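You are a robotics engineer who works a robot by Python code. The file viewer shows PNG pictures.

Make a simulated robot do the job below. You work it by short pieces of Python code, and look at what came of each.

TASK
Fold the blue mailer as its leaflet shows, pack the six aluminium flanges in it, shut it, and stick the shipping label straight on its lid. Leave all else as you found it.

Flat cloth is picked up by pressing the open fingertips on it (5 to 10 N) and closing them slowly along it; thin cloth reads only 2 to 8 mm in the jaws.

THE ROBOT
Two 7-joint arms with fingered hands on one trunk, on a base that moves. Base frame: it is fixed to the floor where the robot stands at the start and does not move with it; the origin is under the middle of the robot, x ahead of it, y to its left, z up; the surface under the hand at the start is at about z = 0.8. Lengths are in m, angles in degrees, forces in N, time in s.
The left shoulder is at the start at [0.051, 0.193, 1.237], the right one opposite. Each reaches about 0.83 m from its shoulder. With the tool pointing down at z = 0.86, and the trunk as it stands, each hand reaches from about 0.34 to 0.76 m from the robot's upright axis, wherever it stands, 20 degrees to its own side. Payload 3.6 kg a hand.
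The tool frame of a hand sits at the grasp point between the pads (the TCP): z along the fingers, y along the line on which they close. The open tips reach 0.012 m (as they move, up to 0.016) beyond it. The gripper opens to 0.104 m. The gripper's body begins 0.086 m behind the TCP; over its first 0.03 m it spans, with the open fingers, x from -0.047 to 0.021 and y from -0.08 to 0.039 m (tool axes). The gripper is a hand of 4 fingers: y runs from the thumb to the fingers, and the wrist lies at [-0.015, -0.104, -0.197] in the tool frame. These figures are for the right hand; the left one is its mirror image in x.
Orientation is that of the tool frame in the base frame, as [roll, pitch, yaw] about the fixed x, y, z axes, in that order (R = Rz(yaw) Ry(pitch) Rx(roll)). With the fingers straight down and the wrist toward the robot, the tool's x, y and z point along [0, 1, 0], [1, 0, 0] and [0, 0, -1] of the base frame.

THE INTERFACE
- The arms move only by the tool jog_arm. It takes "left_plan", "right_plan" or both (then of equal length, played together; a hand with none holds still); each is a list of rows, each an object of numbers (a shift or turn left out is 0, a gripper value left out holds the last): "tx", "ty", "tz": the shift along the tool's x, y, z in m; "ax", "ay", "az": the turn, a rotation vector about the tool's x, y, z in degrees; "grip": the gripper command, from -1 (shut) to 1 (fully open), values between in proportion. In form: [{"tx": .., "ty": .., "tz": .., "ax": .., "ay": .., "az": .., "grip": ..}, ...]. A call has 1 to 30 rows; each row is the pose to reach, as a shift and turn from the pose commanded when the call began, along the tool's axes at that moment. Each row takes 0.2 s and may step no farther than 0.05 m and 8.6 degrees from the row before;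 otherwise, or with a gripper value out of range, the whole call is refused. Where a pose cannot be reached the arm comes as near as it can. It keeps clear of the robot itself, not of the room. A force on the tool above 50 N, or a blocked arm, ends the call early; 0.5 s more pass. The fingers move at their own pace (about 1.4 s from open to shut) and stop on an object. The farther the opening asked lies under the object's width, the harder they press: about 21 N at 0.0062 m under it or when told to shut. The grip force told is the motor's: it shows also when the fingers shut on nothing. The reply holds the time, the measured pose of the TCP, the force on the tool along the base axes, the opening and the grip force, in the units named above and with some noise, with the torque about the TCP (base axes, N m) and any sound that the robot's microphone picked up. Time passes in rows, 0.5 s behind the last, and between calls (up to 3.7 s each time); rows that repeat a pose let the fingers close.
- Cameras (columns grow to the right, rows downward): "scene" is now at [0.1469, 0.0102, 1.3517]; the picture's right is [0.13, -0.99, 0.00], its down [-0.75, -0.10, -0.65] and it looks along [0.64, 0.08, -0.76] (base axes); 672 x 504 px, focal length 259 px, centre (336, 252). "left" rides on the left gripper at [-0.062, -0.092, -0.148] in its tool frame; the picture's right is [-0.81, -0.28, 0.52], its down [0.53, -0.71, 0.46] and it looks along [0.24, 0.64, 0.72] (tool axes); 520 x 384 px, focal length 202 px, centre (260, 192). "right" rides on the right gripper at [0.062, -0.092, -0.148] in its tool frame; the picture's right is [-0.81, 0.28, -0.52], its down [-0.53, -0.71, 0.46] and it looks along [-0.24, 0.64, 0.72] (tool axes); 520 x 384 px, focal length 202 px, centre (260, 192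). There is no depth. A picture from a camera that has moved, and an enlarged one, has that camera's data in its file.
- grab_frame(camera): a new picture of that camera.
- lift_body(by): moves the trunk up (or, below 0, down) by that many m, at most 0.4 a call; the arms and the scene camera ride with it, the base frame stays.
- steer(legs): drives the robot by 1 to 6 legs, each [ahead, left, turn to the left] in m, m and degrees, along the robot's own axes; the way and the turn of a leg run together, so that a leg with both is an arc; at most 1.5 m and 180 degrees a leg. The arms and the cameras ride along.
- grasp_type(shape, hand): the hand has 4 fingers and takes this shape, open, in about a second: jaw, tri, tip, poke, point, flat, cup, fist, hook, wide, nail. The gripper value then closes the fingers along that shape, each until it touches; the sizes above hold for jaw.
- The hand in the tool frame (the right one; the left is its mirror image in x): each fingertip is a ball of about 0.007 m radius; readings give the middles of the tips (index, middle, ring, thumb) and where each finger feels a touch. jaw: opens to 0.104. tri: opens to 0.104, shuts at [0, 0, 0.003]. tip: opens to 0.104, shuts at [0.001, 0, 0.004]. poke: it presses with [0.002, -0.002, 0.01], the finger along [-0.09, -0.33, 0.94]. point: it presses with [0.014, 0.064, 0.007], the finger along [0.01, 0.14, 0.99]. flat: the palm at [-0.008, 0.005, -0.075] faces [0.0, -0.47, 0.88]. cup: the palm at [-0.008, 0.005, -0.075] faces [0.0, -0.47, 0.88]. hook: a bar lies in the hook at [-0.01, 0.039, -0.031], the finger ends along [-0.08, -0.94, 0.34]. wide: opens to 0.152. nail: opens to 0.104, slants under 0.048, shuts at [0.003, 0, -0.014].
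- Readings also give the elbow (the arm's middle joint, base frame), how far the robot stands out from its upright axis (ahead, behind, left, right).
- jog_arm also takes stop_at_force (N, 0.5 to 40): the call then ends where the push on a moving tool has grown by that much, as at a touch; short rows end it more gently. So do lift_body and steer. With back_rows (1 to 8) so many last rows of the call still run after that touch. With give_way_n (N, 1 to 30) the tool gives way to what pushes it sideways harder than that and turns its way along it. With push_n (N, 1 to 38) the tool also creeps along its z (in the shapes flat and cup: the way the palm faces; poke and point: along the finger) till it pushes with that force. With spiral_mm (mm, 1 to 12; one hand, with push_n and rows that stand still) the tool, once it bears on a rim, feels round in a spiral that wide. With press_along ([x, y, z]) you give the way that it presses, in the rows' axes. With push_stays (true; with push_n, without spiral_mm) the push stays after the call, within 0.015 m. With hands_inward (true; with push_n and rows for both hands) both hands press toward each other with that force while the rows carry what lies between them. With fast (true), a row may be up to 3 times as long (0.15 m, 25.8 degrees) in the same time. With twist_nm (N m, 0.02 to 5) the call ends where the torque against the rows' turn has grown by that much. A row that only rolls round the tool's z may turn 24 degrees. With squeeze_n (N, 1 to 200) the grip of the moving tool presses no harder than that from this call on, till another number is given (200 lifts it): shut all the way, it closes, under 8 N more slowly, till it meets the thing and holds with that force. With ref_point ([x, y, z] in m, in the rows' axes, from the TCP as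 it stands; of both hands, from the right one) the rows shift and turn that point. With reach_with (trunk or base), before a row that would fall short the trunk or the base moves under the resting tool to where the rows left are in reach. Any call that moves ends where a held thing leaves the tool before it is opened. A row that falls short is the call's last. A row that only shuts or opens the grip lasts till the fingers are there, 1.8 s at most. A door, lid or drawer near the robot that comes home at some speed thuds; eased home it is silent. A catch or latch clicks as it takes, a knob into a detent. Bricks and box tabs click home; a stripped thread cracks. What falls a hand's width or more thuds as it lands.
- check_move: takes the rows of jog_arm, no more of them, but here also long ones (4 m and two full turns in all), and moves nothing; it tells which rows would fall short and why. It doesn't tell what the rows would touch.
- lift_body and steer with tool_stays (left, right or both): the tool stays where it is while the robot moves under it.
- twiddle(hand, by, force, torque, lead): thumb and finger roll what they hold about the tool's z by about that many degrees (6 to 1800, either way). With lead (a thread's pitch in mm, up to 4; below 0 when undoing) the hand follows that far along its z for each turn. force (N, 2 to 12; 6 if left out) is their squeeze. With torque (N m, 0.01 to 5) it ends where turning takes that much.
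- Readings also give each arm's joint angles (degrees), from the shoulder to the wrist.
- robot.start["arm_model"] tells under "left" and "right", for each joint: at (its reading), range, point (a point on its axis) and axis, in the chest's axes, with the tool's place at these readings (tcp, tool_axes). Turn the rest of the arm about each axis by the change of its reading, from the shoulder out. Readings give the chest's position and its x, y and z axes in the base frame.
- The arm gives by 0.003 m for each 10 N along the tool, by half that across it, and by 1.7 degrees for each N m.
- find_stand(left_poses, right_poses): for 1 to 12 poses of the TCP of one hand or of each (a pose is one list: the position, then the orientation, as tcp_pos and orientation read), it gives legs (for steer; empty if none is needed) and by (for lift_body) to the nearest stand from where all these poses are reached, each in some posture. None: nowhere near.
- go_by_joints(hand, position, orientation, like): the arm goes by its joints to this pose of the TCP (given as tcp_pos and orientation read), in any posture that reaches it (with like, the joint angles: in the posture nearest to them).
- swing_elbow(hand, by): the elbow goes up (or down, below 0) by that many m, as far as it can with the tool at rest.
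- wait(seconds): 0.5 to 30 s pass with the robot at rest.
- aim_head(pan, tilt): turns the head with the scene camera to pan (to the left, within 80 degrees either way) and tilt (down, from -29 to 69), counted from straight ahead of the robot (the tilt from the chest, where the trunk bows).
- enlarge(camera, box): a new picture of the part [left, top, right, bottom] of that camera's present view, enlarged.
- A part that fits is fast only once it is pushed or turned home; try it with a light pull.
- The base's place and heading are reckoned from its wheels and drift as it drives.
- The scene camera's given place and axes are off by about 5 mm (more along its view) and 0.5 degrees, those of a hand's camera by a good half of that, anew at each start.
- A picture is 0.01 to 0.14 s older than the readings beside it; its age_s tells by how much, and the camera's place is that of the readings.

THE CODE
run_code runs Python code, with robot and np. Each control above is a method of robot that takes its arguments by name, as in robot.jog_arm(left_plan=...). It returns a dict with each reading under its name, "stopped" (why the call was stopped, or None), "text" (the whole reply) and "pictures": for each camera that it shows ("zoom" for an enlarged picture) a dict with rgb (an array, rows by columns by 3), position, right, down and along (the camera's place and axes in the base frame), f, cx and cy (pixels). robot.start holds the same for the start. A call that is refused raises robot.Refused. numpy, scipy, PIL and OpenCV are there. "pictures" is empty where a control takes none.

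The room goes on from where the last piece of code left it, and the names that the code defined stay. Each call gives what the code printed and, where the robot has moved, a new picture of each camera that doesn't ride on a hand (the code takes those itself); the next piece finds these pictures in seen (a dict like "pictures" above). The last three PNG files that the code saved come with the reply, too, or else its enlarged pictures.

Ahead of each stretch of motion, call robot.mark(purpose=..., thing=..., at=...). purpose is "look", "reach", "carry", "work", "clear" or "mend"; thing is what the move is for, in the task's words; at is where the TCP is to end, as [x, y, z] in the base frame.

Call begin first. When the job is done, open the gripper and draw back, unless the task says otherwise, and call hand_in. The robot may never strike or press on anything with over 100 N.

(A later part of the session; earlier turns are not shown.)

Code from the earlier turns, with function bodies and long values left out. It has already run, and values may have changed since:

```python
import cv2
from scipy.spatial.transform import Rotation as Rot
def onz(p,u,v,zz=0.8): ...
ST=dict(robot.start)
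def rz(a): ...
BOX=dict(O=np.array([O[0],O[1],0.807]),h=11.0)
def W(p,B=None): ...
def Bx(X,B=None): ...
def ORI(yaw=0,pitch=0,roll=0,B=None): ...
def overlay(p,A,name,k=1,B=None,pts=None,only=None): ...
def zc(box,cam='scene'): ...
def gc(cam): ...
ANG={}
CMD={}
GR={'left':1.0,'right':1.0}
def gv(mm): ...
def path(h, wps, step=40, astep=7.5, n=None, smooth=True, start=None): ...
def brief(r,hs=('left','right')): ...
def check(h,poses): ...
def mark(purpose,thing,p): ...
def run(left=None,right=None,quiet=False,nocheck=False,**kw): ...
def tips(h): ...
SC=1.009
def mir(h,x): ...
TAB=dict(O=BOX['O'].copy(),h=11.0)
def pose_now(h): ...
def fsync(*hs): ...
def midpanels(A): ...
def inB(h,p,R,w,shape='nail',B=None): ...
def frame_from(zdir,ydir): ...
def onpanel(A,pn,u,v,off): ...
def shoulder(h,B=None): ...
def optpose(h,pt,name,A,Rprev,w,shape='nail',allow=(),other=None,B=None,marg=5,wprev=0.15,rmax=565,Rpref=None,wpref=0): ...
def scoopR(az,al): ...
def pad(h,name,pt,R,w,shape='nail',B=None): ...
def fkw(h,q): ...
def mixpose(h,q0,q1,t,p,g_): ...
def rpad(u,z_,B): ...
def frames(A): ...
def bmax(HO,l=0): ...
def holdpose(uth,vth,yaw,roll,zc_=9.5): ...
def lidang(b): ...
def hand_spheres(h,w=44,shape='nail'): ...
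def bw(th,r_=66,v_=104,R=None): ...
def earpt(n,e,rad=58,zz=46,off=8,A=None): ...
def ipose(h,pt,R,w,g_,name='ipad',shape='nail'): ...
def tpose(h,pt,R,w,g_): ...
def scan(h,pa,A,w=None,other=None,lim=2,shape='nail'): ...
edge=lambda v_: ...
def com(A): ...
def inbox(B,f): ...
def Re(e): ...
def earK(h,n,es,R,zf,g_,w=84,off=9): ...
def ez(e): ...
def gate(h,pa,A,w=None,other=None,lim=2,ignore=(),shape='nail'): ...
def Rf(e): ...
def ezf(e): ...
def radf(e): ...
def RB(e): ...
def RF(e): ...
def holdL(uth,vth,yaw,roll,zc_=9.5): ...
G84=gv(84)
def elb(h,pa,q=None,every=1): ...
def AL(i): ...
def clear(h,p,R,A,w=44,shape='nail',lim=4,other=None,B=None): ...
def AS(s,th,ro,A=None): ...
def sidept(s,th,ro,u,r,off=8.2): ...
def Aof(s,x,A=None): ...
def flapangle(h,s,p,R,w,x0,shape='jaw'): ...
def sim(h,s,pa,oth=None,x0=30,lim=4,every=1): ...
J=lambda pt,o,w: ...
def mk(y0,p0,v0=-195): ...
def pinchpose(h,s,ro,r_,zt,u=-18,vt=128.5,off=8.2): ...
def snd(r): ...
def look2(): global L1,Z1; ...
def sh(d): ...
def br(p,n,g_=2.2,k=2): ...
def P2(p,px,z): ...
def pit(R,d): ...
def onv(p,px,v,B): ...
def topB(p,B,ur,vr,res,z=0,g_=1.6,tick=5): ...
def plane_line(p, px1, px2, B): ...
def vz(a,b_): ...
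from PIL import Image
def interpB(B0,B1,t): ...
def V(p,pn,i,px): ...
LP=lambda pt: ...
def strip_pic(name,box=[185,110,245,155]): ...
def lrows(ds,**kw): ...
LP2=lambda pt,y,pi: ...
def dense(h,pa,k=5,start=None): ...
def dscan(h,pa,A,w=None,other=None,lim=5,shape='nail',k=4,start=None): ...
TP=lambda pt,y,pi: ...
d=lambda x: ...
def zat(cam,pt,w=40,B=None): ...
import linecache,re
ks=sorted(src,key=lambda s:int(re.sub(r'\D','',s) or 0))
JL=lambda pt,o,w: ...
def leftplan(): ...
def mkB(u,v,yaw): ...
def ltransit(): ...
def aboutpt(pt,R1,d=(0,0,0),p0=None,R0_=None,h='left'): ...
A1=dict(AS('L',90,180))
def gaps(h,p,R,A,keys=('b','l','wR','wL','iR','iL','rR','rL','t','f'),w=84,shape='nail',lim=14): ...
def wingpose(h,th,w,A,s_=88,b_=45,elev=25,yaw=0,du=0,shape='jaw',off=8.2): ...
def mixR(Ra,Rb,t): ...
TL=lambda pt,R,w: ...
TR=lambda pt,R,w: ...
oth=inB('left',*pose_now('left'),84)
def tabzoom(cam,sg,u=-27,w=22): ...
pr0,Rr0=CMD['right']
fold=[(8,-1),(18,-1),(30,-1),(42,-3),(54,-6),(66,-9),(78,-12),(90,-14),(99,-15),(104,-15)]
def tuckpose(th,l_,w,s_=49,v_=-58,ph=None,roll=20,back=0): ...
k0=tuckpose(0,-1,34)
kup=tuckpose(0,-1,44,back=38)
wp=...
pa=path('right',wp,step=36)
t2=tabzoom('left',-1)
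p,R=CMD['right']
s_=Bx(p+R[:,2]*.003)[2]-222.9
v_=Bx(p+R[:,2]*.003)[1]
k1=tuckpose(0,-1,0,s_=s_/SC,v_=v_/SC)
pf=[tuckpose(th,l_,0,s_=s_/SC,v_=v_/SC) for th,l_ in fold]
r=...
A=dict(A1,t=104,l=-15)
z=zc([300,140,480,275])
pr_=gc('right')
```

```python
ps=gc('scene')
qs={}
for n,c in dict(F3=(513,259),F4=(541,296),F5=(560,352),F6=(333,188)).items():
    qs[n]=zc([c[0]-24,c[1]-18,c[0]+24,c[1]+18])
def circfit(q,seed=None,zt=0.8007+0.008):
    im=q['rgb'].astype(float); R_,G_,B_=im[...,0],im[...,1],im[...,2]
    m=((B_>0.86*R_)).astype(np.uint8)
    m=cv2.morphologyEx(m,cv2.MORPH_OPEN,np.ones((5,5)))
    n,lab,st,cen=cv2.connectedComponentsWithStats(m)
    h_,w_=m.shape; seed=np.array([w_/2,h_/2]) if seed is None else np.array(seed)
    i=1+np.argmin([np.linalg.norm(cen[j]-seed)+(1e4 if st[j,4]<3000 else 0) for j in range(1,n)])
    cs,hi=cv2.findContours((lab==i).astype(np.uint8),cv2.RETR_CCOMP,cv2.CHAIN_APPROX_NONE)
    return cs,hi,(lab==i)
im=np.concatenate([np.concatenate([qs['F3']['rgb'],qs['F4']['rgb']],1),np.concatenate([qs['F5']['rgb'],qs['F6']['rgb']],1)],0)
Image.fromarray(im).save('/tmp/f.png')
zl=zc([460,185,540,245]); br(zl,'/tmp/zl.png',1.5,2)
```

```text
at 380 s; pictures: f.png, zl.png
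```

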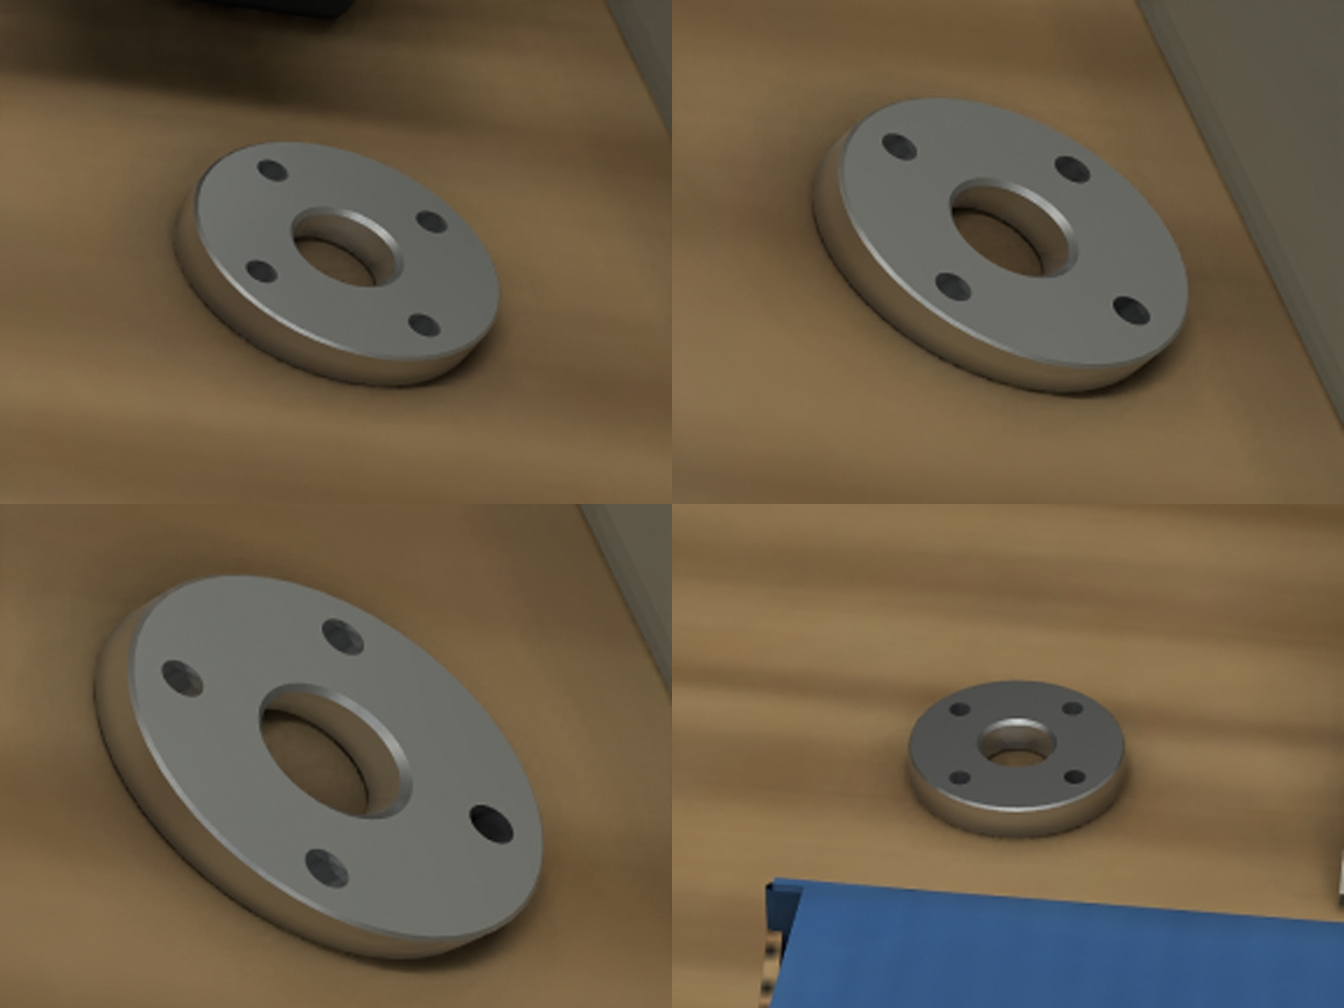

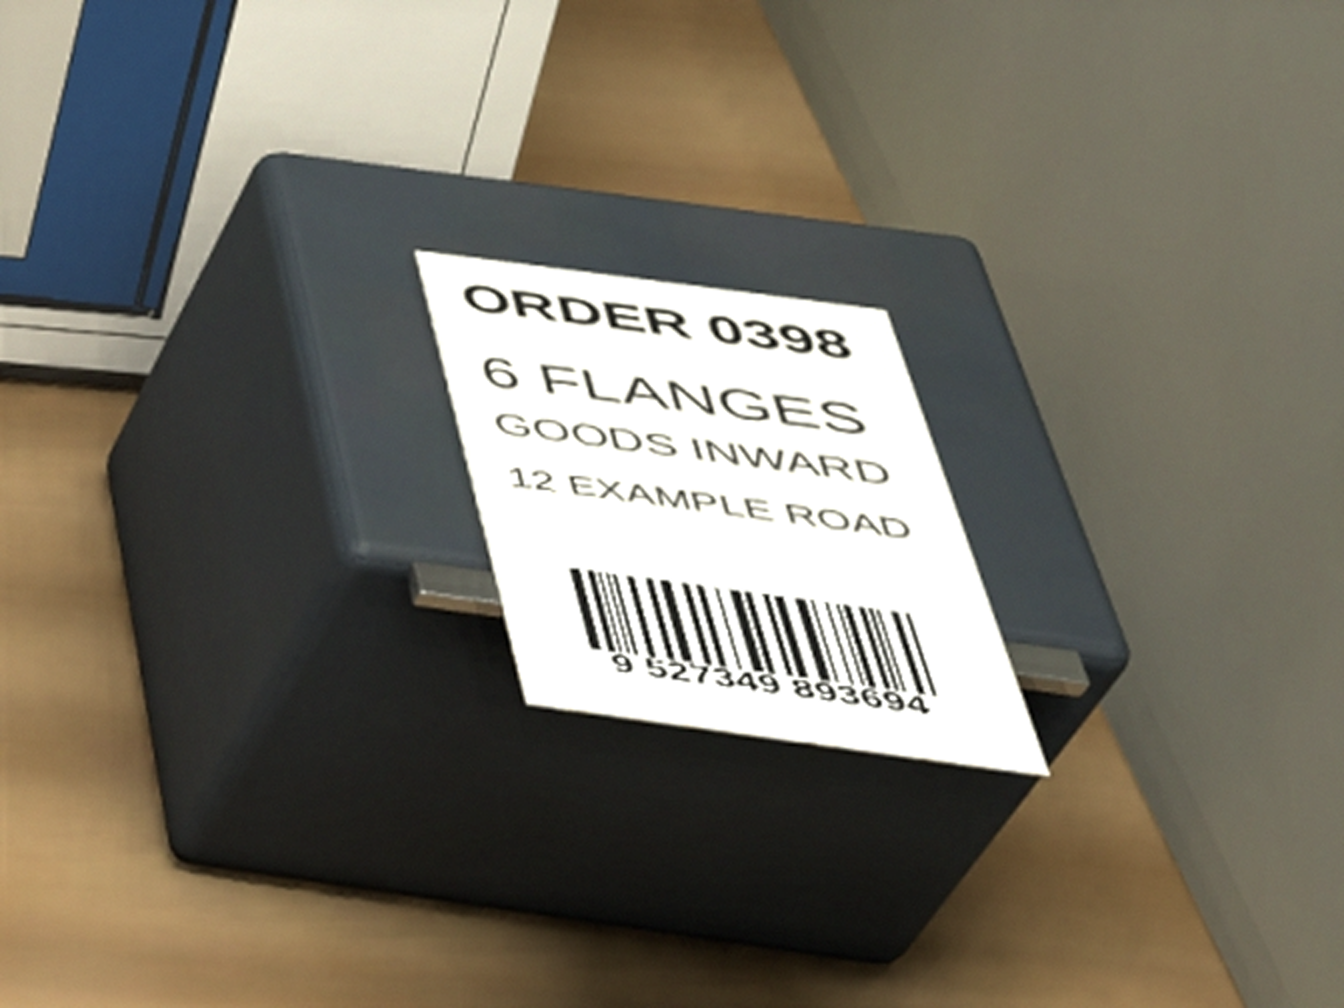

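```python
ZT=0.8007
holes=dict(F3=[(272,170),(432,222),(424,325),(261,271)],F4=[(899-672,147),(1072-672,169),(1131-672,311),(954-672,287)],F5=[(182,678-504),(343,637-504),(491,824-504),(327,868-504)],F6=[(959-672,709-504),(1072-672,708-504),(1074-672,777-504),(959-672,777-504)])
FL={}
for th in(8,):
  for n,hs in holes.items():
    P=np.array([Bx(onz(qs[n],*h,ZT+th/1000),TAB) for h in hs]); FL[n]=P.mean(0); print(n,P.mean(0).round(1),np.linalg.norm(P-P.mean(0),axis=1).round(1))
# thickness and diameter from F6 and F5
q=qs['F6']; a_=Bx(onz(q,909-672,746-504,ZT+.008),TAB); b_=Bx(onz(q,1125-672,746-504,ZT+.008),TAB); print('dia',np.linalg.norm(a_-b_))
bot=Bx(onz(q,1017-672,837-504,ZT),TAB)
for th in(7,8,9,10): print(th,'front bottom',bot.round(1),'front top',Bx(onz(q,1017-672,811-504,ZT+th/1000),TAB).round(1),'back top',Bx(onz(q,1017-672,680-504,ZT+th/1000),TAB).round(1))
# dispenser
fl=Bx(onz(zl,178/2,863/2,ZT),TAB); fr=Bx(onz(zl,897/2,962/2,ZT),TAB); bl=Bx(onz(zl,109/2,470/2,ZT),TAB); print('disp bottom',fl.round(),fr.round(),bl.round())
for hz in(55,60,65,70,75):
    f=lambda px:Bx(onz(zl,px[0]/2,px[1]/2,ZT+hz/1000),TAB).round(1)[:2]
    print(hz,'top FL',f((345,560)),'FR',f((1128,660)),'label',[f(px).tolist() for px in((415,250),(886,309),(1050,776),(528,705))],'bar',f((414,595)))
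def eul(R): return Rot.from_matrix(R).as_euler('xyz',degrees=True).tolist()
p6=W((FL['F6'][0],FL['F6'][1],9),TAB)
for yw in(-10,-30): print(robot.find_stand(left_poses=[list(map(float,p6))+eul(ORI(yw,0,0,TAB))])['text'].split('\n')[0])
```

```text
F3 [ 224.5 -411.5    5.7] [20.1 20.1 20.  20.1]
F4 [ 117.3 -444.     5.7] [20.1 20.1 20.  19.9]
F5 [ -22.7 -430.9    5.7] [20.1 20.  20.  20. ]
F6 [476.1 113.8   5.7] [20.  20.1 20.2 19.9]
dia 53.72680837270772
7 front bottom [448.9 109.8  -2.3] front top [449.9 109.9   4.7] back top [503.6 117.5   4.7]
8 front bottom [448.9 109.8  -2.3] front top [448.6 109.7   5.7] back top [502.2 117.2   5.7]
9 front bottom [448.9 109.8  -2.3] front top [447.3 109.6   6.7] back top [500.7 117.    6.7]
10 front bottom [448.9 109.8  -2.3] front top [446.  109.4   7.7] back top [499.3 116.8   7.7]
disp bottom [ 303. -317.   -2.] [ 295. -435.   -2.] [ 408. -325.   -2.]
55 top FL [ 322. -327.] FR [ 314.1 -449.3] label [[409.0, -357.9], [403.1, -437.1], [284.2, -427.8], [289.9, -348.8]] bar [ 314.6 -336.5]
60 top FL [ 316.  -323.7] FR [ 308.2 -444.8] label [[402.2, -354.2], [396.3, -432.6], [278.6, -423.5], [284.2, -345.2]] bar [ 308.7 -333.1]
65 top FL [ 310.  -320.3] FR [ 302.3 -440.2] label [[395.3, -350.6], [389.5, -428.2], [273.0, -419.1], [278.6, -341.7]] bar [ 302.8 -329.6]
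70 top FL [ 304. -317.] FR [ 296.4 -435.6] label [[388.5, -346.9], [382.7, -423.7], [267.4, -414.8], [272.9, -338.1]] bar [ 296.9 -326.2]
75 top FL [ 298.1 -313.6] FR [ 290.5 -431.1] label [[381.6, -343.3], [375.9, -419.3], [261.8, -410.4], [267.3, -334.6]] bar [ 291.  -322.7]
legs: [[0.225, 0.0, 0.0]]
legs: [[0.3, 0.0, 0.0]]
at 380 s; pictures: scene
```

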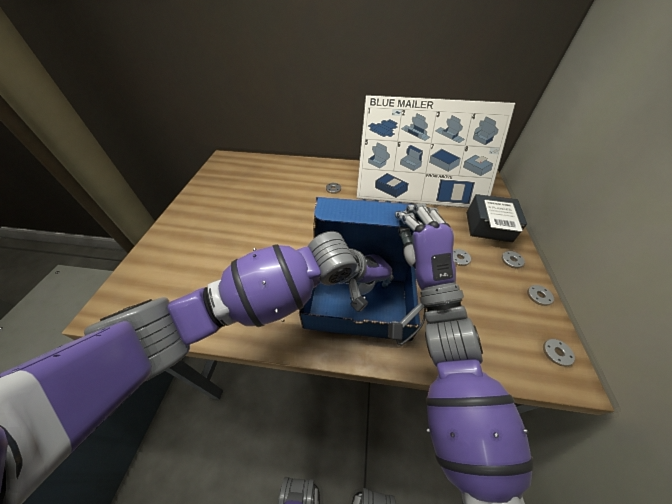

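```python
S0=robot.start
print({k:S0[k] for k in S0 if any(s in k for s in('chest','trunk','stands','robot x','head'))})
print({k:ST[k] for k in ST if any(s in k for s in('chest','trunk','stands','robot x','head'))})
print(robot.find_stand(left_poses=[list(map(float,p6))+eul(ORI(-10,0,0,TAB))])['text'])
for du in(60,100,140,180):
    print(du,robot.find_stand(left_poses=[list(map(float,W((476-du,114,9),TAB)))+eul(ORI(-10,0,0,TAB))])['text'].replace('\n',' | ')[:150])
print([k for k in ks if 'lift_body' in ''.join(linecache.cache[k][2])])
print(shoulder('left',TAB),shoulder('right',TAB))
```

```text
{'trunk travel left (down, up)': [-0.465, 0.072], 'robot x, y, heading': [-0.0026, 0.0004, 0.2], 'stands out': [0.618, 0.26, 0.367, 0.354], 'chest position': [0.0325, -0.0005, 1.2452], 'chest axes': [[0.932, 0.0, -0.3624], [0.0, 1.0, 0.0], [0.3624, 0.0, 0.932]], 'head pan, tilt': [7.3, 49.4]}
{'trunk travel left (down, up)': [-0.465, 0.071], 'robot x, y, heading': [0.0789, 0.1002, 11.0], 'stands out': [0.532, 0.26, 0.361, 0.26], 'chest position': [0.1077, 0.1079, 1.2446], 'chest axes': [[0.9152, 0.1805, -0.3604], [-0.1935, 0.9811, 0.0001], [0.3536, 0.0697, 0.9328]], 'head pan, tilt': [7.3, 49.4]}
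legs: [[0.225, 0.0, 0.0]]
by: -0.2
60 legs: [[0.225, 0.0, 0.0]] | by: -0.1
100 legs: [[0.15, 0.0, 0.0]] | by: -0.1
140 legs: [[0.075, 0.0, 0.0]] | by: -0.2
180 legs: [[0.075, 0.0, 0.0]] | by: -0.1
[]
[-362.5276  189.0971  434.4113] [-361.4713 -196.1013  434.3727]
at 380 s; pictures: scene
```

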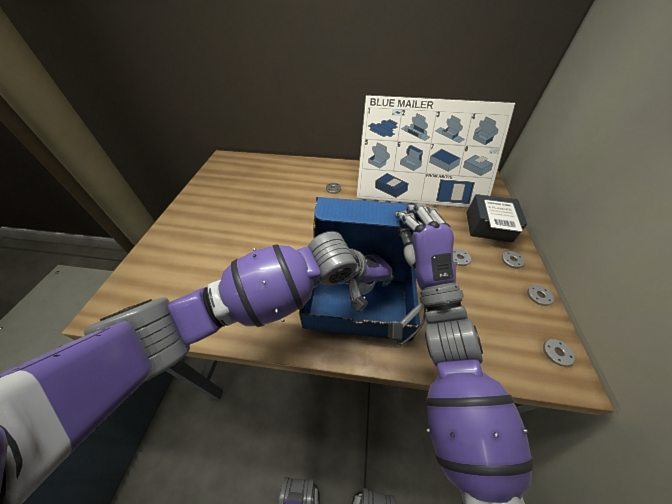

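```python
A2=dict(A1,t=68,l=-11)
rel=[tuckpose(th,l_,w,s_=s_/SC,v_=v_/SC,ph=ph,back=bk) for th,l_,w,ph,bk in((90,-15,0,72,0),(77,-14,0,64,0),(68,-13,14,57,0),(68,-12,36,54,8))]
kb=tuckpose(68,-12,50,s_=s_/SC,v_=v_/SC,ph=48,back=46)
def hover(n,z_,yaw,w=74,dx=2): 
    R=ORI(yaw,0,0,TAB); return (W((FL[n][0],FL[n][1],z_),TAB)+R[:,0]*dx/1000,R,gv(w))
k5=hover('F5',62,-28)
wp=[kb,(W((10,-175,250)),mixR(kb[1],k5[1],.3),gv(60)),(W((-25,-330,150)),mixR(kb[1],k5[1],.75),gv(70)),k5]
pr_a=rel+path('right',wp,step=38,start=rel[-1])
dscan('right',pr_a[4:],A2,None,oth,12,'jaw',start=pr_a[3]); print(len(pr_a),check('right',pr_a)); elb('right',pr_a,every=3)
pl0,Rl0=pose_now('left')
kP=(W((40,250,135),TAB),ORI(-30,0,0,TAB),G84)
wl=[(pl0+[0,0,.012],Rl0,G84),(W((8,-12,70)),Rl0,G84),(W((-22,15,112)),Rl0,G84),(W((-42,120,118)),ORI(-50,0,0),G84),kP]
sl=(pl0,Rl0,G84); pl_a=path('left',wl,step=34,start=sl)
dscan('left',pl_a,A2,84,None,10,start=sl); print(len(pl_a),check('left',pl_a)); elb('left',pl_a,every=3)
```

```text
right 13 rows {'ring/ROOM': (-16, 12.0), 'ringpad/ROOM': (-12, 12.0), 'palm/ROOM': (-7, 12.0), 'mid/ROOM': (-1, 12.0), 'midpad/ROOM': (3, 12.0)}
17 right hand would fall short: row 7, 8, 9, 10, 11 (row 7: joint 4 at its end (1 is at the shoulder); short by 0.03 m and 5.0 degrees; another posture of the arm reaches the last pose; with reach_with the robot looks for a place from which the rows are in reach)
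[-371. -231.  123.] [-100. -153.  187.] 0.0 [ 14.   8. -14. 117. -28.   2.  40.]
[-340. -254.  127.] [-110. -156.  274.] 0.0 [ 20.  12. -16. 131.  -1. -34.  23.]
[-328. -288.  137.] [-139. -209.  341.] 5.9 [ 22.  18.  -4. 144.  11. -65.  26.]
[-346. -309.  142.] [-146. -267.  348.] 0.0 [ 19.  20.  10. 144.  18. -79.  24.]
[-363. -328.  150.] [-131. -322.  323.] 0.0 [ 15.  23.  19. 135.  20. -83.  22.]
[-382. -339.  156.] [-123. -377.  278.] 0.0 [ 11.  25.  24. 123.  20. -82.  19.]
left 12 rows {'tpad/base': (9, -0.75), 'ipad/base': (9, -0.75), 'ring/b': (5, -0.75), 'ring/l': (6, -0.75)}
12 every row is in reach
[-166.  293.  213.] [ -6.  53. 239.] 0.0 [ 60.  24. -61. 101.  35. -63.  13.]
[-177.  342.  234.] [-51.  93. 310.] 0.0 [ 61.  34. -57. 120.  40. -74.  19.]
[-232.  424.  273.] [-65. 191. 315.] 0.0 [ 55.  53. -49. 127.  53. -65.  11.]
[-270.  467.  321.] [-60. 268. 324.] 0.0 [ 52.  66. -45. 125.  60. -56.  13.]
at 380 s; pictures: scene
```

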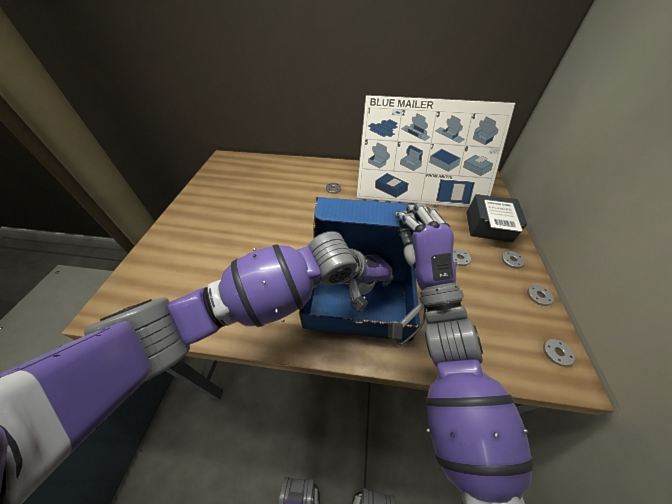

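```python
import inspect
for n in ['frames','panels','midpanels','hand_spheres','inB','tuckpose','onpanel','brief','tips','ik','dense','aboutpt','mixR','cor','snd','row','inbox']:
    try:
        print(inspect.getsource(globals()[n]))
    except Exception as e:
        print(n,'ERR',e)
print(A1,A2,ANG,BOX,TAB,SC,FL)
print({k:v for k,v in ST.items()})
ps=gc('scene');pl=gc('left');pr=gc('right')
overlay(ps,None,'s.png',2);overlay(pl,None,'l.png',2);overlay(pr,None,'r.png',2)
```

```text
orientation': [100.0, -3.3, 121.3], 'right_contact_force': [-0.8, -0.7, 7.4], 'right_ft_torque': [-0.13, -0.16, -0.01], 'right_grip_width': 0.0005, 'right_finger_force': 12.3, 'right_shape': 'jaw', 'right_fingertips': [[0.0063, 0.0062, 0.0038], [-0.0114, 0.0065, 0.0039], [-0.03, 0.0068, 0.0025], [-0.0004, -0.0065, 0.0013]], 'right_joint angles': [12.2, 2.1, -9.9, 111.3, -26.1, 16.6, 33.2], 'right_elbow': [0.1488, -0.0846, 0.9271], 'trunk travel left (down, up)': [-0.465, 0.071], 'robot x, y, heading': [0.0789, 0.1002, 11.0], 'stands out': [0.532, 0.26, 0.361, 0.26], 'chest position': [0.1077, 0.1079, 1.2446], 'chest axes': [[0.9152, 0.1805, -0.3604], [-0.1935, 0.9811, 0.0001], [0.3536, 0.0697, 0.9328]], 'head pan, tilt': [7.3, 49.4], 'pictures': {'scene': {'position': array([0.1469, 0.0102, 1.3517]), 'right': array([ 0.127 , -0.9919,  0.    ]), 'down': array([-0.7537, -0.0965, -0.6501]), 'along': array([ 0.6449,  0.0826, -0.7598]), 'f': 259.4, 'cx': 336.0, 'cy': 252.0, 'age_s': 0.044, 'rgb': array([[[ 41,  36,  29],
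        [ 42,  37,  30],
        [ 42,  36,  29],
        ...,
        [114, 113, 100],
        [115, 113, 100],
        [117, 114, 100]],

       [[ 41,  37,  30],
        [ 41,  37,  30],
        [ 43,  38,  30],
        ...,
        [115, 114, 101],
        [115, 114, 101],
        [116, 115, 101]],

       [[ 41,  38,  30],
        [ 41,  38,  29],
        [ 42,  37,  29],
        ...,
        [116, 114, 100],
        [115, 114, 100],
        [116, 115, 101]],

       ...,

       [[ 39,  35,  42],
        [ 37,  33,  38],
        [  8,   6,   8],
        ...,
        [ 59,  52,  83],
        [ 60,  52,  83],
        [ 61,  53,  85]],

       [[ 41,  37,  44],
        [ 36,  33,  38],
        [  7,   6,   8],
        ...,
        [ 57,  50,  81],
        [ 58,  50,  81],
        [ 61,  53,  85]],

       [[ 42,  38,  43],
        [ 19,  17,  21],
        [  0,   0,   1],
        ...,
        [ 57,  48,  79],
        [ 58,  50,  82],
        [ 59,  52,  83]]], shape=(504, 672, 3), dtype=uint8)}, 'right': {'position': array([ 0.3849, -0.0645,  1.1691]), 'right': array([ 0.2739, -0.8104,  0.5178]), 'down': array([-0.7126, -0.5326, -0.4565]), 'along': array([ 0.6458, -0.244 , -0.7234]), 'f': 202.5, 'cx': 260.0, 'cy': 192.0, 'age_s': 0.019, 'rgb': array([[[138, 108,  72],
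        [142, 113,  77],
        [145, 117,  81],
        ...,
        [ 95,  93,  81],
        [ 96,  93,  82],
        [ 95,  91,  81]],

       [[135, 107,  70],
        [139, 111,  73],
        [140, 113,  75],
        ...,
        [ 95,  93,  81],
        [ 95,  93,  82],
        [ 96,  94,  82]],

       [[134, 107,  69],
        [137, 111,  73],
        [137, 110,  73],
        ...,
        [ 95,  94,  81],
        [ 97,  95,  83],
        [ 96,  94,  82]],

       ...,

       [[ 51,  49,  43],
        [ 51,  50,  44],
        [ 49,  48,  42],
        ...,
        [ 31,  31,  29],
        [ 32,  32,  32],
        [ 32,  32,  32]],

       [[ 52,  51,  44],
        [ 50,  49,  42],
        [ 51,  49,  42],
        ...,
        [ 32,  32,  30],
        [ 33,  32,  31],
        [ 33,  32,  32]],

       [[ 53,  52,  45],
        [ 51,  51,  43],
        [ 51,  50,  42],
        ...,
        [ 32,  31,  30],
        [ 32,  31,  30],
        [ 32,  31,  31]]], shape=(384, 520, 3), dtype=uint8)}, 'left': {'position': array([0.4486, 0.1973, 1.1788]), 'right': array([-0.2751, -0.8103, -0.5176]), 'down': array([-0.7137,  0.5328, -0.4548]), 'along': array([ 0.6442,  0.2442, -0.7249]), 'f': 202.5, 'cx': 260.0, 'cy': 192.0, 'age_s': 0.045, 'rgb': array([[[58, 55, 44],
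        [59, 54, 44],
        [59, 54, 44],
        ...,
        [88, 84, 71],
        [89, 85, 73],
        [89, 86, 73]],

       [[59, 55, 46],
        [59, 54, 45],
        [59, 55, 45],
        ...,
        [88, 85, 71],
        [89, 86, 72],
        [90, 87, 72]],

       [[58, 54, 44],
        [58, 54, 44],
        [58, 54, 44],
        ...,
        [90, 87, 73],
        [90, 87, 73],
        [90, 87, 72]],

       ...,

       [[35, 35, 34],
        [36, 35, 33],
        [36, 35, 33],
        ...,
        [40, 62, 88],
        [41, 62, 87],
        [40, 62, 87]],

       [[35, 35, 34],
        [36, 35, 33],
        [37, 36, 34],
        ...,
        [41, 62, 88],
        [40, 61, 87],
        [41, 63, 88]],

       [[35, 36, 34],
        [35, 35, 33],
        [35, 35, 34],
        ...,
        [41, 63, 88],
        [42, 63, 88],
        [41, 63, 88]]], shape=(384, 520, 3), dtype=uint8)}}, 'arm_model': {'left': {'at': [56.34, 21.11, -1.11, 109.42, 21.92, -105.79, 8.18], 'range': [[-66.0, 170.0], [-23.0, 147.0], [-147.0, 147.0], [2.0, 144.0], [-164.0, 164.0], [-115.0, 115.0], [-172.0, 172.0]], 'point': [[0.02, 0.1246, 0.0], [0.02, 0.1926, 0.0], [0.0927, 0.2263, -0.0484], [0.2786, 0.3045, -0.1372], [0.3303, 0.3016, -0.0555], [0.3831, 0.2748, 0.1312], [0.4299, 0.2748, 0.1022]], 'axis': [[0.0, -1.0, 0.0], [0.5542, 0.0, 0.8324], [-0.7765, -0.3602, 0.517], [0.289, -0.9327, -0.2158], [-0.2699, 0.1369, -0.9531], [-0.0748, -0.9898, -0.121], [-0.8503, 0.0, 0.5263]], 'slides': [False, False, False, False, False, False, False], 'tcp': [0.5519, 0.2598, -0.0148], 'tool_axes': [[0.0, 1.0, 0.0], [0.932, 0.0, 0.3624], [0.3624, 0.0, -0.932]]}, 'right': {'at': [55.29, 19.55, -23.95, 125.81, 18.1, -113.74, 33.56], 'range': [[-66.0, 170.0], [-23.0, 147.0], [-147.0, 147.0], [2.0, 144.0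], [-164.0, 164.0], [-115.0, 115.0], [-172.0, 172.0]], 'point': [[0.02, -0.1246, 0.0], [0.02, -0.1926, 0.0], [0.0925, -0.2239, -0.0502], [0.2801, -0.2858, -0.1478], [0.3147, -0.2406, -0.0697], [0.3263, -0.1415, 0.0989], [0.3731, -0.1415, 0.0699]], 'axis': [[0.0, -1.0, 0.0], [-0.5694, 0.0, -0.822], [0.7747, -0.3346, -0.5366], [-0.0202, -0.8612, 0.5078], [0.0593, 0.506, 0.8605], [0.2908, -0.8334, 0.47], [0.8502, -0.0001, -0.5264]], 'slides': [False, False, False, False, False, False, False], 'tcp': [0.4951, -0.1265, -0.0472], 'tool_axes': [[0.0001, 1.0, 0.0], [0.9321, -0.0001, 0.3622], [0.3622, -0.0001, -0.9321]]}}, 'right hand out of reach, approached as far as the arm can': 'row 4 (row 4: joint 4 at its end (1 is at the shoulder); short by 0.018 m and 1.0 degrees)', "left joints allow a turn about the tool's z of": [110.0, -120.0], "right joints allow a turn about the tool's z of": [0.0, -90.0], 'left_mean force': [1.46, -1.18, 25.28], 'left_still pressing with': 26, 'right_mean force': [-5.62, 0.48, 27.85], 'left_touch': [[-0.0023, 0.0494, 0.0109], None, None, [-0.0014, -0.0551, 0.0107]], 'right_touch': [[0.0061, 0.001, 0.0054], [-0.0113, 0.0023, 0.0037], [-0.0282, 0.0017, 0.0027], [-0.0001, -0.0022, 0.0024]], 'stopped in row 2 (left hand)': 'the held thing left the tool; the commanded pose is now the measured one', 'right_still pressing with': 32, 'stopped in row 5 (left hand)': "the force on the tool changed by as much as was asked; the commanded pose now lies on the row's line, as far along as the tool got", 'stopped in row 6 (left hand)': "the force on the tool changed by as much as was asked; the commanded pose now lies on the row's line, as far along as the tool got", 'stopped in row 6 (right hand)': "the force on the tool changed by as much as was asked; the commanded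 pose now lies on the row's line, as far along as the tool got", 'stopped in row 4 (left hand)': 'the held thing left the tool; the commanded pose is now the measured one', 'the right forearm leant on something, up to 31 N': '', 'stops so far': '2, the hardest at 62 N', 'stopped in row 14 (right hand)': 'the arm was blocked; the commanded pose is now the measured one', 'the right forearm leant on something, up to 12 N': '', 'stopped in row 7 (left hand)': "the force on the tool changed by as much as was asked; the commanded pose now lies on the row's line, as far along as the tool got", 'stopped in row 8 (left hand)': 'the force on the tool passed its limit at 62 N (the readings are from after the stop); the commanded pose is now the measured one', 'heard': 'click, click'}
at 380 s; pictures: s.png, l.png, r.png
```

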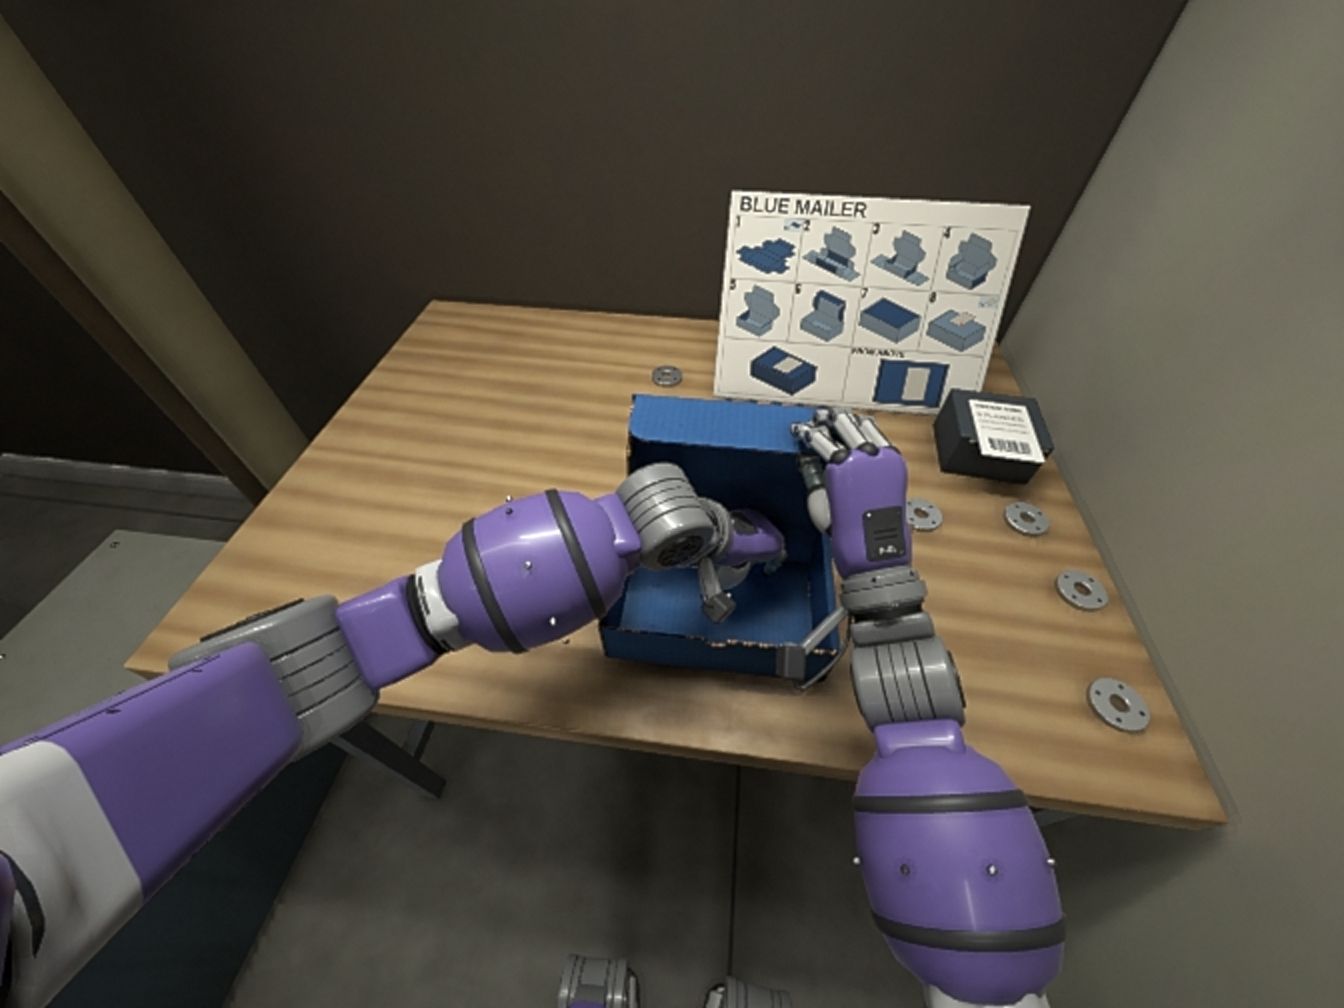

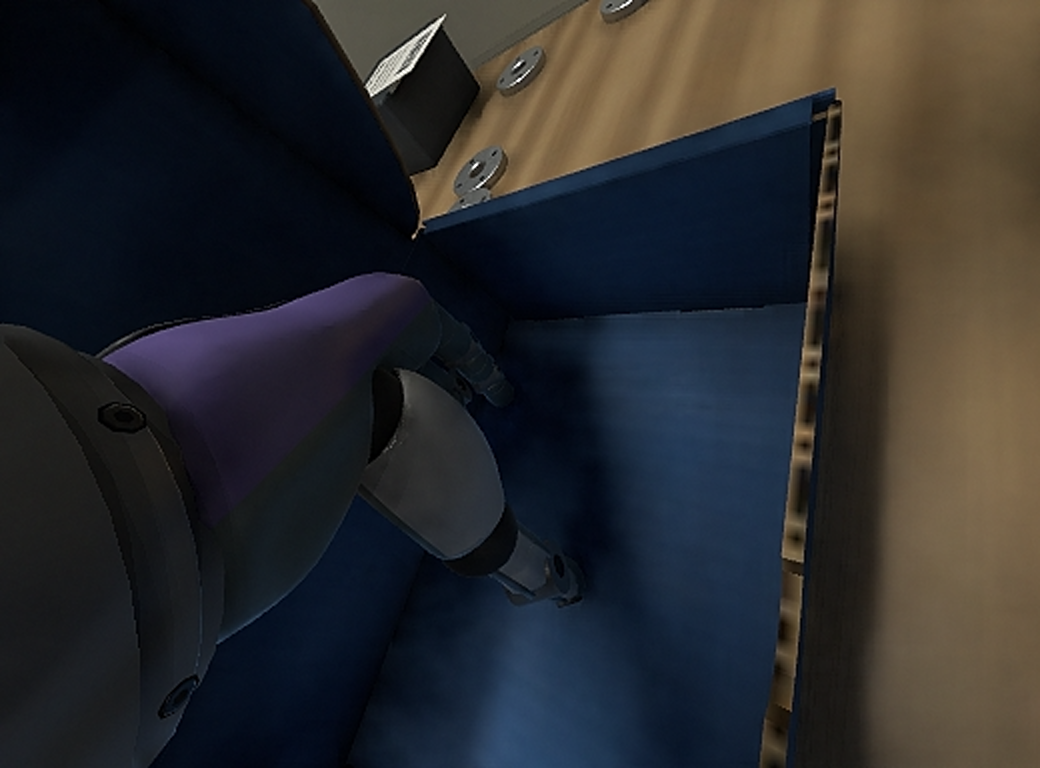

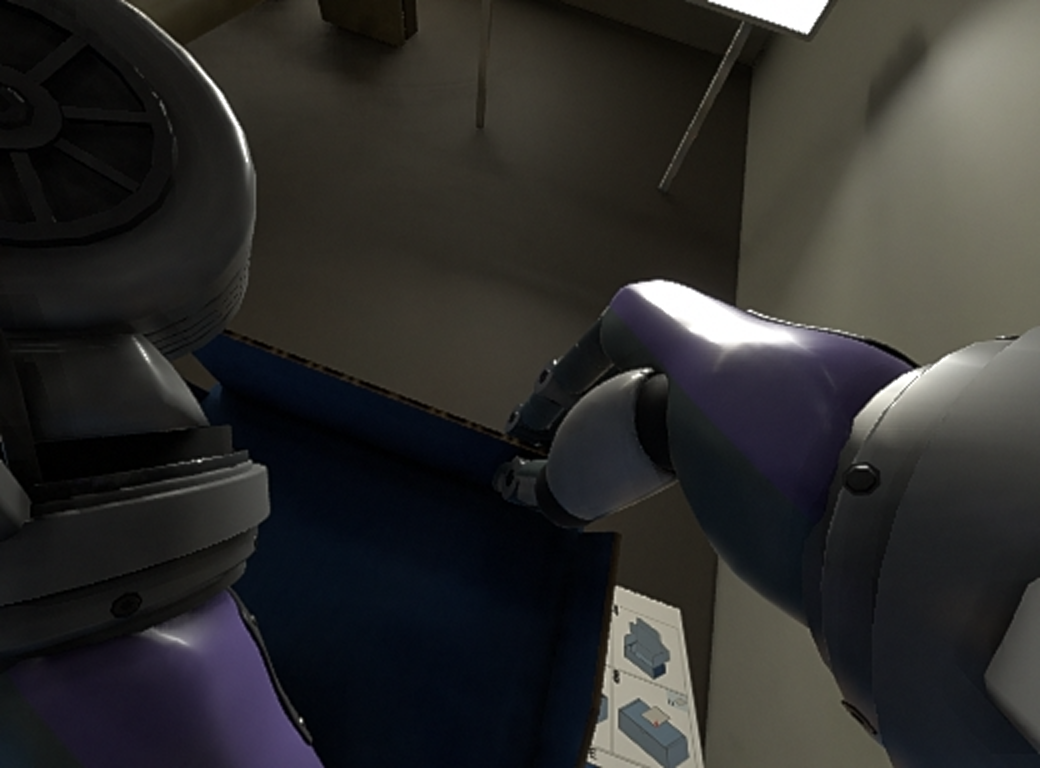

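```python
def show(pa,B=None,every=1):
    for i,(p,R,g_) in enumerate(pa):
        if i%every==0 or i==len(pa)-1: print(i,Bx(p,B).round(),'z',(R[:,2]@rz((B or BOX)['h'])).round(2),'y',(R[:,1]@rz((B or BOX)['h'])).round(2),'w',round((g_+1)*52))
print('rel');show(rel if isinstance(rel,list) else [rel])
print('pr_a');show(pr_a)
print('pl_a');show(pl_a)
print(CMD,GR)
z1=zc([350,90,520,215]);Image.fromarray(z1['rgb']).resize((1344,988)).save('z.png')
```

```text
rel
0 [ 66. -62. 231.] z [ 0.89  0.34 -0.29] y [0.31 0.   0.95] w 0
1 [ 67. -62. 241.] z [ 0.84  0.34 -0.41] y [0.44 0.   0.9 ] w 0
2 [ 68. -62. 248.] z [ 0.79  0.34 -0.51] y [0.54 0.   0.84] w 14
3 [ 59. -65. 252.] z [ 0.76  0.34 -0.55] y [ 0.59 -0.    0.81] w 36
pr_a
0 [ 66. -62. 231.] z [ 0.89  0.34 -0.29] y [0.31 0.   0.95] w 0
1 [ 67. -62. 241.] z [ 0.84  0.34 -0.41] y [0.44 0.   0.9 ] w 0
2 [ 68. -62. 248.] z [ 0.79  0.34 -0.51] y [0.54 0.   0.84] w 14
3 [ 59. -65. 252.] z [ 0.76  0.34 -0.55] y [ 0.59 -0.    0.81] w 36
4 [ 33. -76. 277.] z [ 0.7   0.34 -0.62] y [0.66 0.   0.75] w 49
5 [  26. -103.  273.] z [ 0.66  0.3  -0.69] y [ 0.73 -0.03  0.68] w 53
6 [  18. -140.  263.] z [ 0.61  0.25 -0.75] y [ 0.79 -0.07  0.61] w 57
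7 [  10. -175.  250.] z [ 0.55  0.2  -0.81] y [ 0.83 -0.12  0.54] w 60
8 [   3. -206.  236.] z [ 0.5   0.17 -0.85] y [ 0.86 -0.16  0.48] w 62
9 [  -4. -236.  219.] z [ 0.44  0.13 -0.89] y [ 0.89 -0.2   0.41] w 64
10 [ -10. -266.  199.] z [ 0.38  0.1  -0.92] y [ 0.91 -0.24  0.35] w 66
11 [ -17. -295.  178.] z [ 0.31  0.08 -0.95] y [ 0.92 -0.28  0.28] w 68
12 [ -23. -322.  156.] z [ 0.24  0.05 -0.97] y [ 0.92 -0.33  0.21] w 69
13 [ -30. -349.  135.] z [ 0.18  0.03 -0.98] y [ 0.92 -0.37  0.15] w 71
14 [ -40. -374.  112.] z [ 0.12  0.02 -0.99] y [ 0.91 -0.41  0.1 ] w 72
15 [ -51. -397.   87.] z [ 0.06  0.01 -1.  ] y [ 0.9  -0.44  0.05] w 73
16 [ -63. -420.   62.] z [-0. -0. -1.] y [ 0.88 -0.48 -0.  ] w 74
pl_a
0 [ 21. -23.  42.] z [ 0.03  0.02 -1.  ] y [ 0.66 -0.75  0.  ] w 84
1 [  8. -12.  70.] z [ 0.03  0.02 -1.  ] y [ 0.66 -0.75  0.  ] w 84
2 [-8.  1. 98.] z [ 0.03  0.02 -1.  ] y [ 0.66 -0.75  0.  ] w 84
3 [-23.  17. 112.] z [ 0.03  0.02 -1.  ] y [ 0.66 -0.75  0.  ] w 84
4 [-34.  44. 115.] z [ 0.02  0.01 -1.  ] y [ 0.65 -0.76  0.  ] w 84
5 [-42.  77. 116.] z [ 0.01  0.01 -1.  ] y [ 0.65 -0.76  0.  ] w 84
6 [-43. 111. 117.] z [ 0.  0. -1.] y [ 0.64 -0.77  0.  ] w 84
7 [-38. 141. 120.] z [ 0.  0. -1.] y [ 0.68 -0.73  0.  ] w 84
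8 [-31. 170. 123.] z [ 0.  0. -1.] y [ 0.73 -0.68  0.  ] w 84
9 [-22. 200. 126.] z [ 0.  0. -1.] y [ 0.78 -0.63  0.  ] w 84
10 [-10. 229. 131.] z [ 0.  0. -1.] y [ 0.82 -0.57  0.  ] w 84
11 [  6. 258. 135.] z [ 0.  0. -1.] y [ 0.86 -0.51  0.  ] w 84
{'left': [array([0.5476, 0.1646, 0.8059]), array([[ 0.6056,  0.7952,  0.0305],
       [ 0.7949, -0.6063,  0.0228],
       [ 0.0366,  0.0105, -0.9993]])], 'right': [array([0.5933, 0.1352, 1.0222]), array([[-0.5175,  0.1986,  0.8323],
       [ 0.8529,  0.0409,  0.5205],
       [ 0.0694,  0.9792, -0.1906]])]} {'left': 0.6153846153846154, 'right': -1}
at 380 s; pictures: z.png
```

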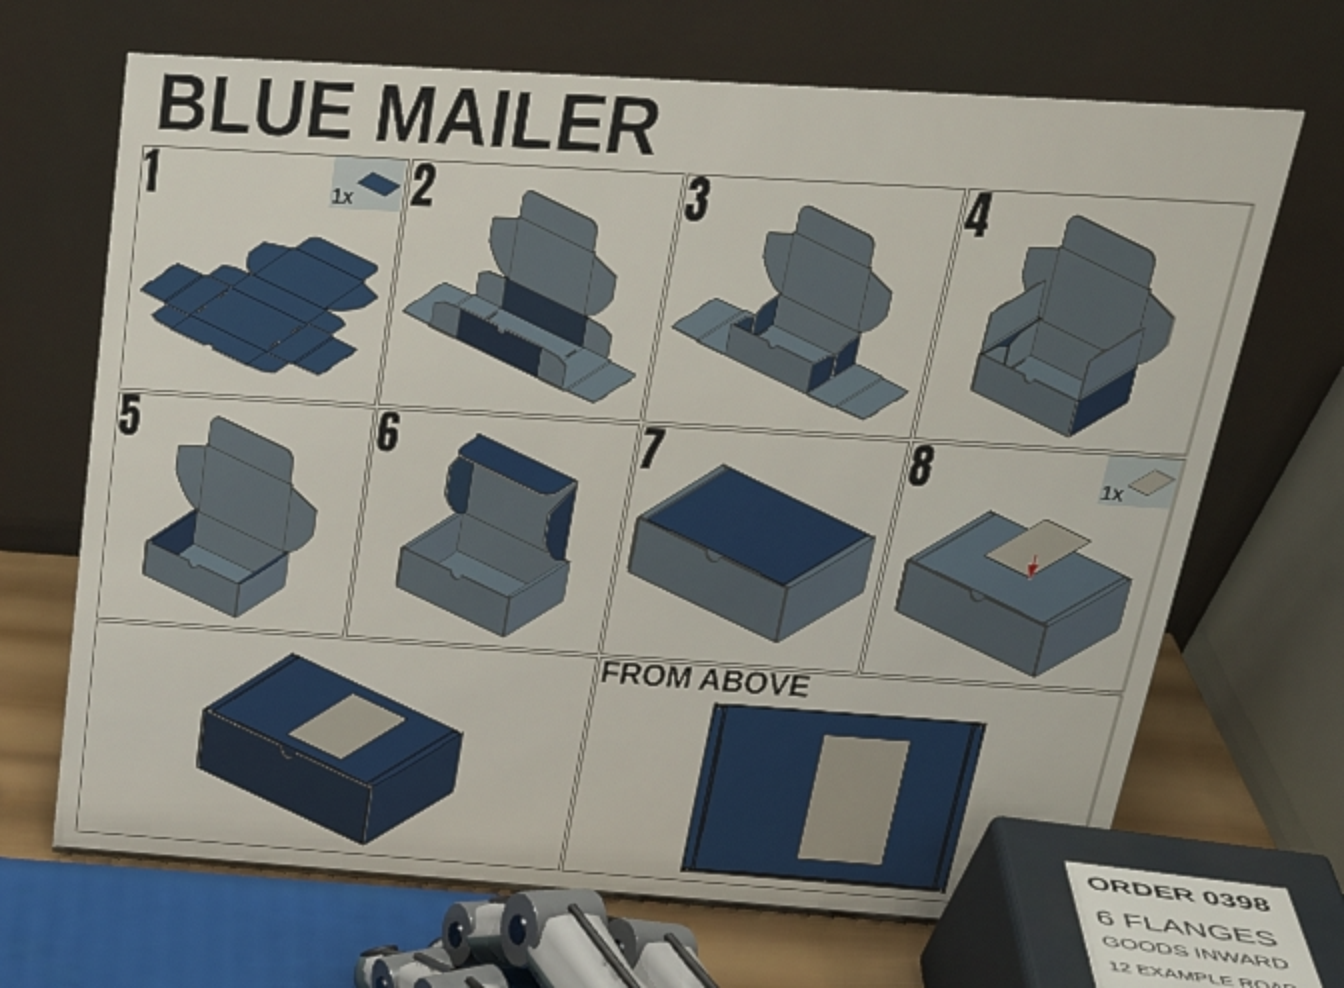

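```python
print(Bx(onz(pl,481/2,170/2,ZT+.008),TAB).round(1),Bx(onz(ps,921/2,514/2,ZT+.008),TAB).round(1))
FL['F2']=np.array([208,-268,5.7]);FL['F1']=np.array([205,-215,5.7])
hv=hover('F2',62,0,80,2.5)
st=pr_a[4]
wp=[(W((33,-130,278)),ORI(0,42,17),gv(55)),(W((70,-205,235)),ORI(0,28,10),gv(62)),(W((135,-250,140)),ORI(0,12,4),gv(72)),hv]
pr_b=list(pr_a[:5])+path('right',wp,start=st)
show(pr_b)
print(check('right',pr_b))
elb('right',pr_b)
dscan('right',pr_b[4:],A2,shape='jaw',lim=12,start=pr_b[3])
pl_b=[(CMD['left'][0],CMD['left'][1],GR['left'])]*3+list(pl_a)
print(len(pl_b),len(pr_b),check('left',pl_b))
dscan('left',pl_a,A2,lim=10)
m=[]
for i in range(len(pr_b)):
    a=inB('right',*pr_b[i][:2],50,'jaw');b=inB('left',*pl_b[min(i,len(pl_b)-1)][:2],84,'nail')
    m.append(int((np.linalg.norm(a[1][:,None]-b[1][None],axis=-1)-a[2][:,None]-b[2][None]).min()))
print(m)
```

```text
[ 208.2 -270.9    5.7] [ 211.  -270.2    5.7]
0 [ 66. -62. 231.] z [ 0.89  0.34 -0.29] y [0.31 0.   0.95] w 0
1 [ 67. -62. 241.] z [ 0.84  0.34 -0.41] y [0.44 0.   0.9 ] w 0
2 [ 68. -62. 248.] z [ 0.79  0.34 -0.51] y [0.54 0.   0.84] w 14
3 [ 59. -65. 252.] z [ 0.76  0.34 -0.55] y [ 0.59 -0.    0.81] w 36
4 [ 33. -76. 277.] z [ 0.7   0.34 -0.62] y [0.66 0.   0.75] w 49
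5 [  32. -117.  278.] z [ 0.66  0.31 -0.69] y [0.72 0.   0.69] w 53
6 [  39. -153.  273.] z [ 0.6   0.26 -0.76] y [0.79 0.   0.62] w 57
7 [  56. -187.  253.] z [ 0.52  0.21 -0.83] y [0.85 0.   0.53] w 60
8 [  75. -210.  229.] z [ 0.44  0.16 -0.88] y [0.89 0.   0.45] w 63
9 [  96. -228.  201.] z [ 0.36  0.13 -0.92] y [0.93 0.   0.37] w 66
10 [ 118. -243.  168.] z [ 0.28  0.1  -0.96] y [0.96 0.   0.28] w 69
11 [ 138. -251.  135.] z [ 0.19  0.06 -0.98] y [ 0.98 -0.    0.19] w 73
12 [ 154. -256.  100.] z [ 0.1   0.03 -0.99] y [ 1.  -0.   0.1] w 76
13 [ 169. -259.   62.] z [-0.  0. -1.] y [ 1.   -0.01 -0.  ] w 80
every row is in reach
[-371. -231.  123.] [-100. -153.  187.] 0.0 [ 14.   8. -14. 117. -28.   2.  40.]
[-357. -249.  126.] [-103. -153.  227.] 0.0 [ 17.  11. -16. 124.  -9. -15.  27.]
[-340. -252.  127.] [-102. -153.  259.] 0.0 [ 20.  12. -16. 128.  -3. -28.  24.]
[-340. -254.  127.] [-110. -156.  274.] 0.0 [ 20.  12. -16. 131.  -1. -34.  23.]
[-331. -262.  130.] [-132. -168.  318.] 0.0 [ 22.  14. -13. 141.   4. -50.  24.]
[-322. -285.  137.] [-131. -202.  338.] 0.0 [ 23.  17.  -6. 142.  13. -58.  22.]
[-305. -302.  145.] [-120. -229.  355.] 0.0 [ 26.  20.  -1. 141.  19. -66.  21.]
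[-290. -313.  153.] [ -95. -253.  357.] 0.0 [ 29.  22.   2. 135.  24. -70.  18.]
[-273. -315.  158.] [ -65. -267.  354.] 0.0 [ 33.  22.   3. 128.  24. -74.  15.]
[-257. -314.  164.] [ -32. -279.  343.] 0.0 [ 36.  22.   2. 120.  25. -75.  12.]
[-239. -309.  169.] [   3. -286.  326.] 0.0 [ 40.  21.   1. 110.  24. -75.   8.]
[-220. -300.  175.] [  37. -287.  307.] 0.0 [ 44.  20.  -1. 101.  21. -74.   6.]
[-200. -289.  183.] [  71. -285.  285.] 0.0 [ 48.  18.  -3.  90.  19. -74.   3.]
[-178. -277.  193.] [ 104. -281.  259.] 0.0 [ 53.  16.  -4.  78.  16. -72.   1.]
right 10 rows {}
15 14 every row is in reach
left 12 rows {'tpad/base': (2, -0.75), 'ipad/base': (2, -0.75), 'ring/b': (5, -0.75), 'ring/l': (6, -0.75), 'tpad/table': (4, -0.75), 'ipad/table': (5, -0.75)}
[38, 62, 82, 65, 81, 98, 136, 190, 236, 266, 293, 319, 344, 369]
at 380 s; pictures: scene
```

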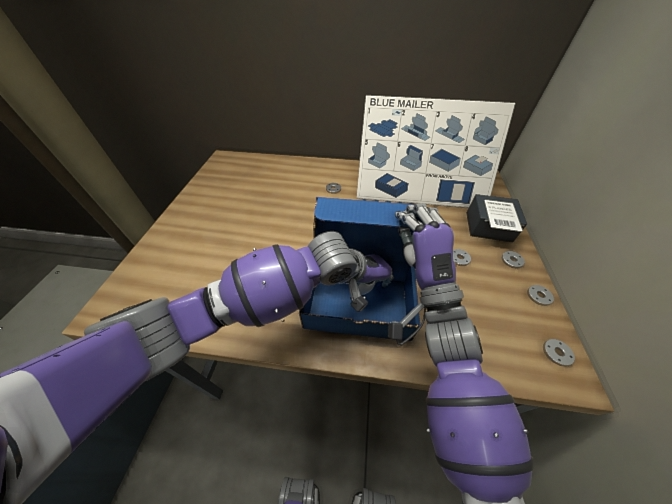

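```python
mark('reach','aluminium flange',pr_b[-1][0])
r=run(left=pl_b,right=pr_b,squeeze_n=12);snd(r)
ps=gc('scene');pl=gc('left');pr=gc('right')
overlay(ps,A2,'s.png',2);overlay(pl,A2,'l.png',2);overlay(pr,None,'r.png',2)
```

```text
> left joints allow a turn about the tool's z of: [190.0, -80.0]
  > right joints allow a turn about the tool's z of: [100.0, -70.0]
  > stops so far: 2, the hardest at 62 N
left B [  6.7 260.4 130.8] F [0.1 0.3 0. ] w 0.0813 gf 0.0 err [ 0.5  2.2 -4.2] 0.7 elb [-312.  490.  341.] {}
right B [ 167.9 -256.6   60. ] F [-0.6  0.8  0.1] w 0.0778 gf 0.1 err [-0.6  2.5 -2. ] 0.4 elb [-217. -337.  230.] {}
SOUND: []
at 384 s; pictures: scene, s.png, l.png, r.png
```

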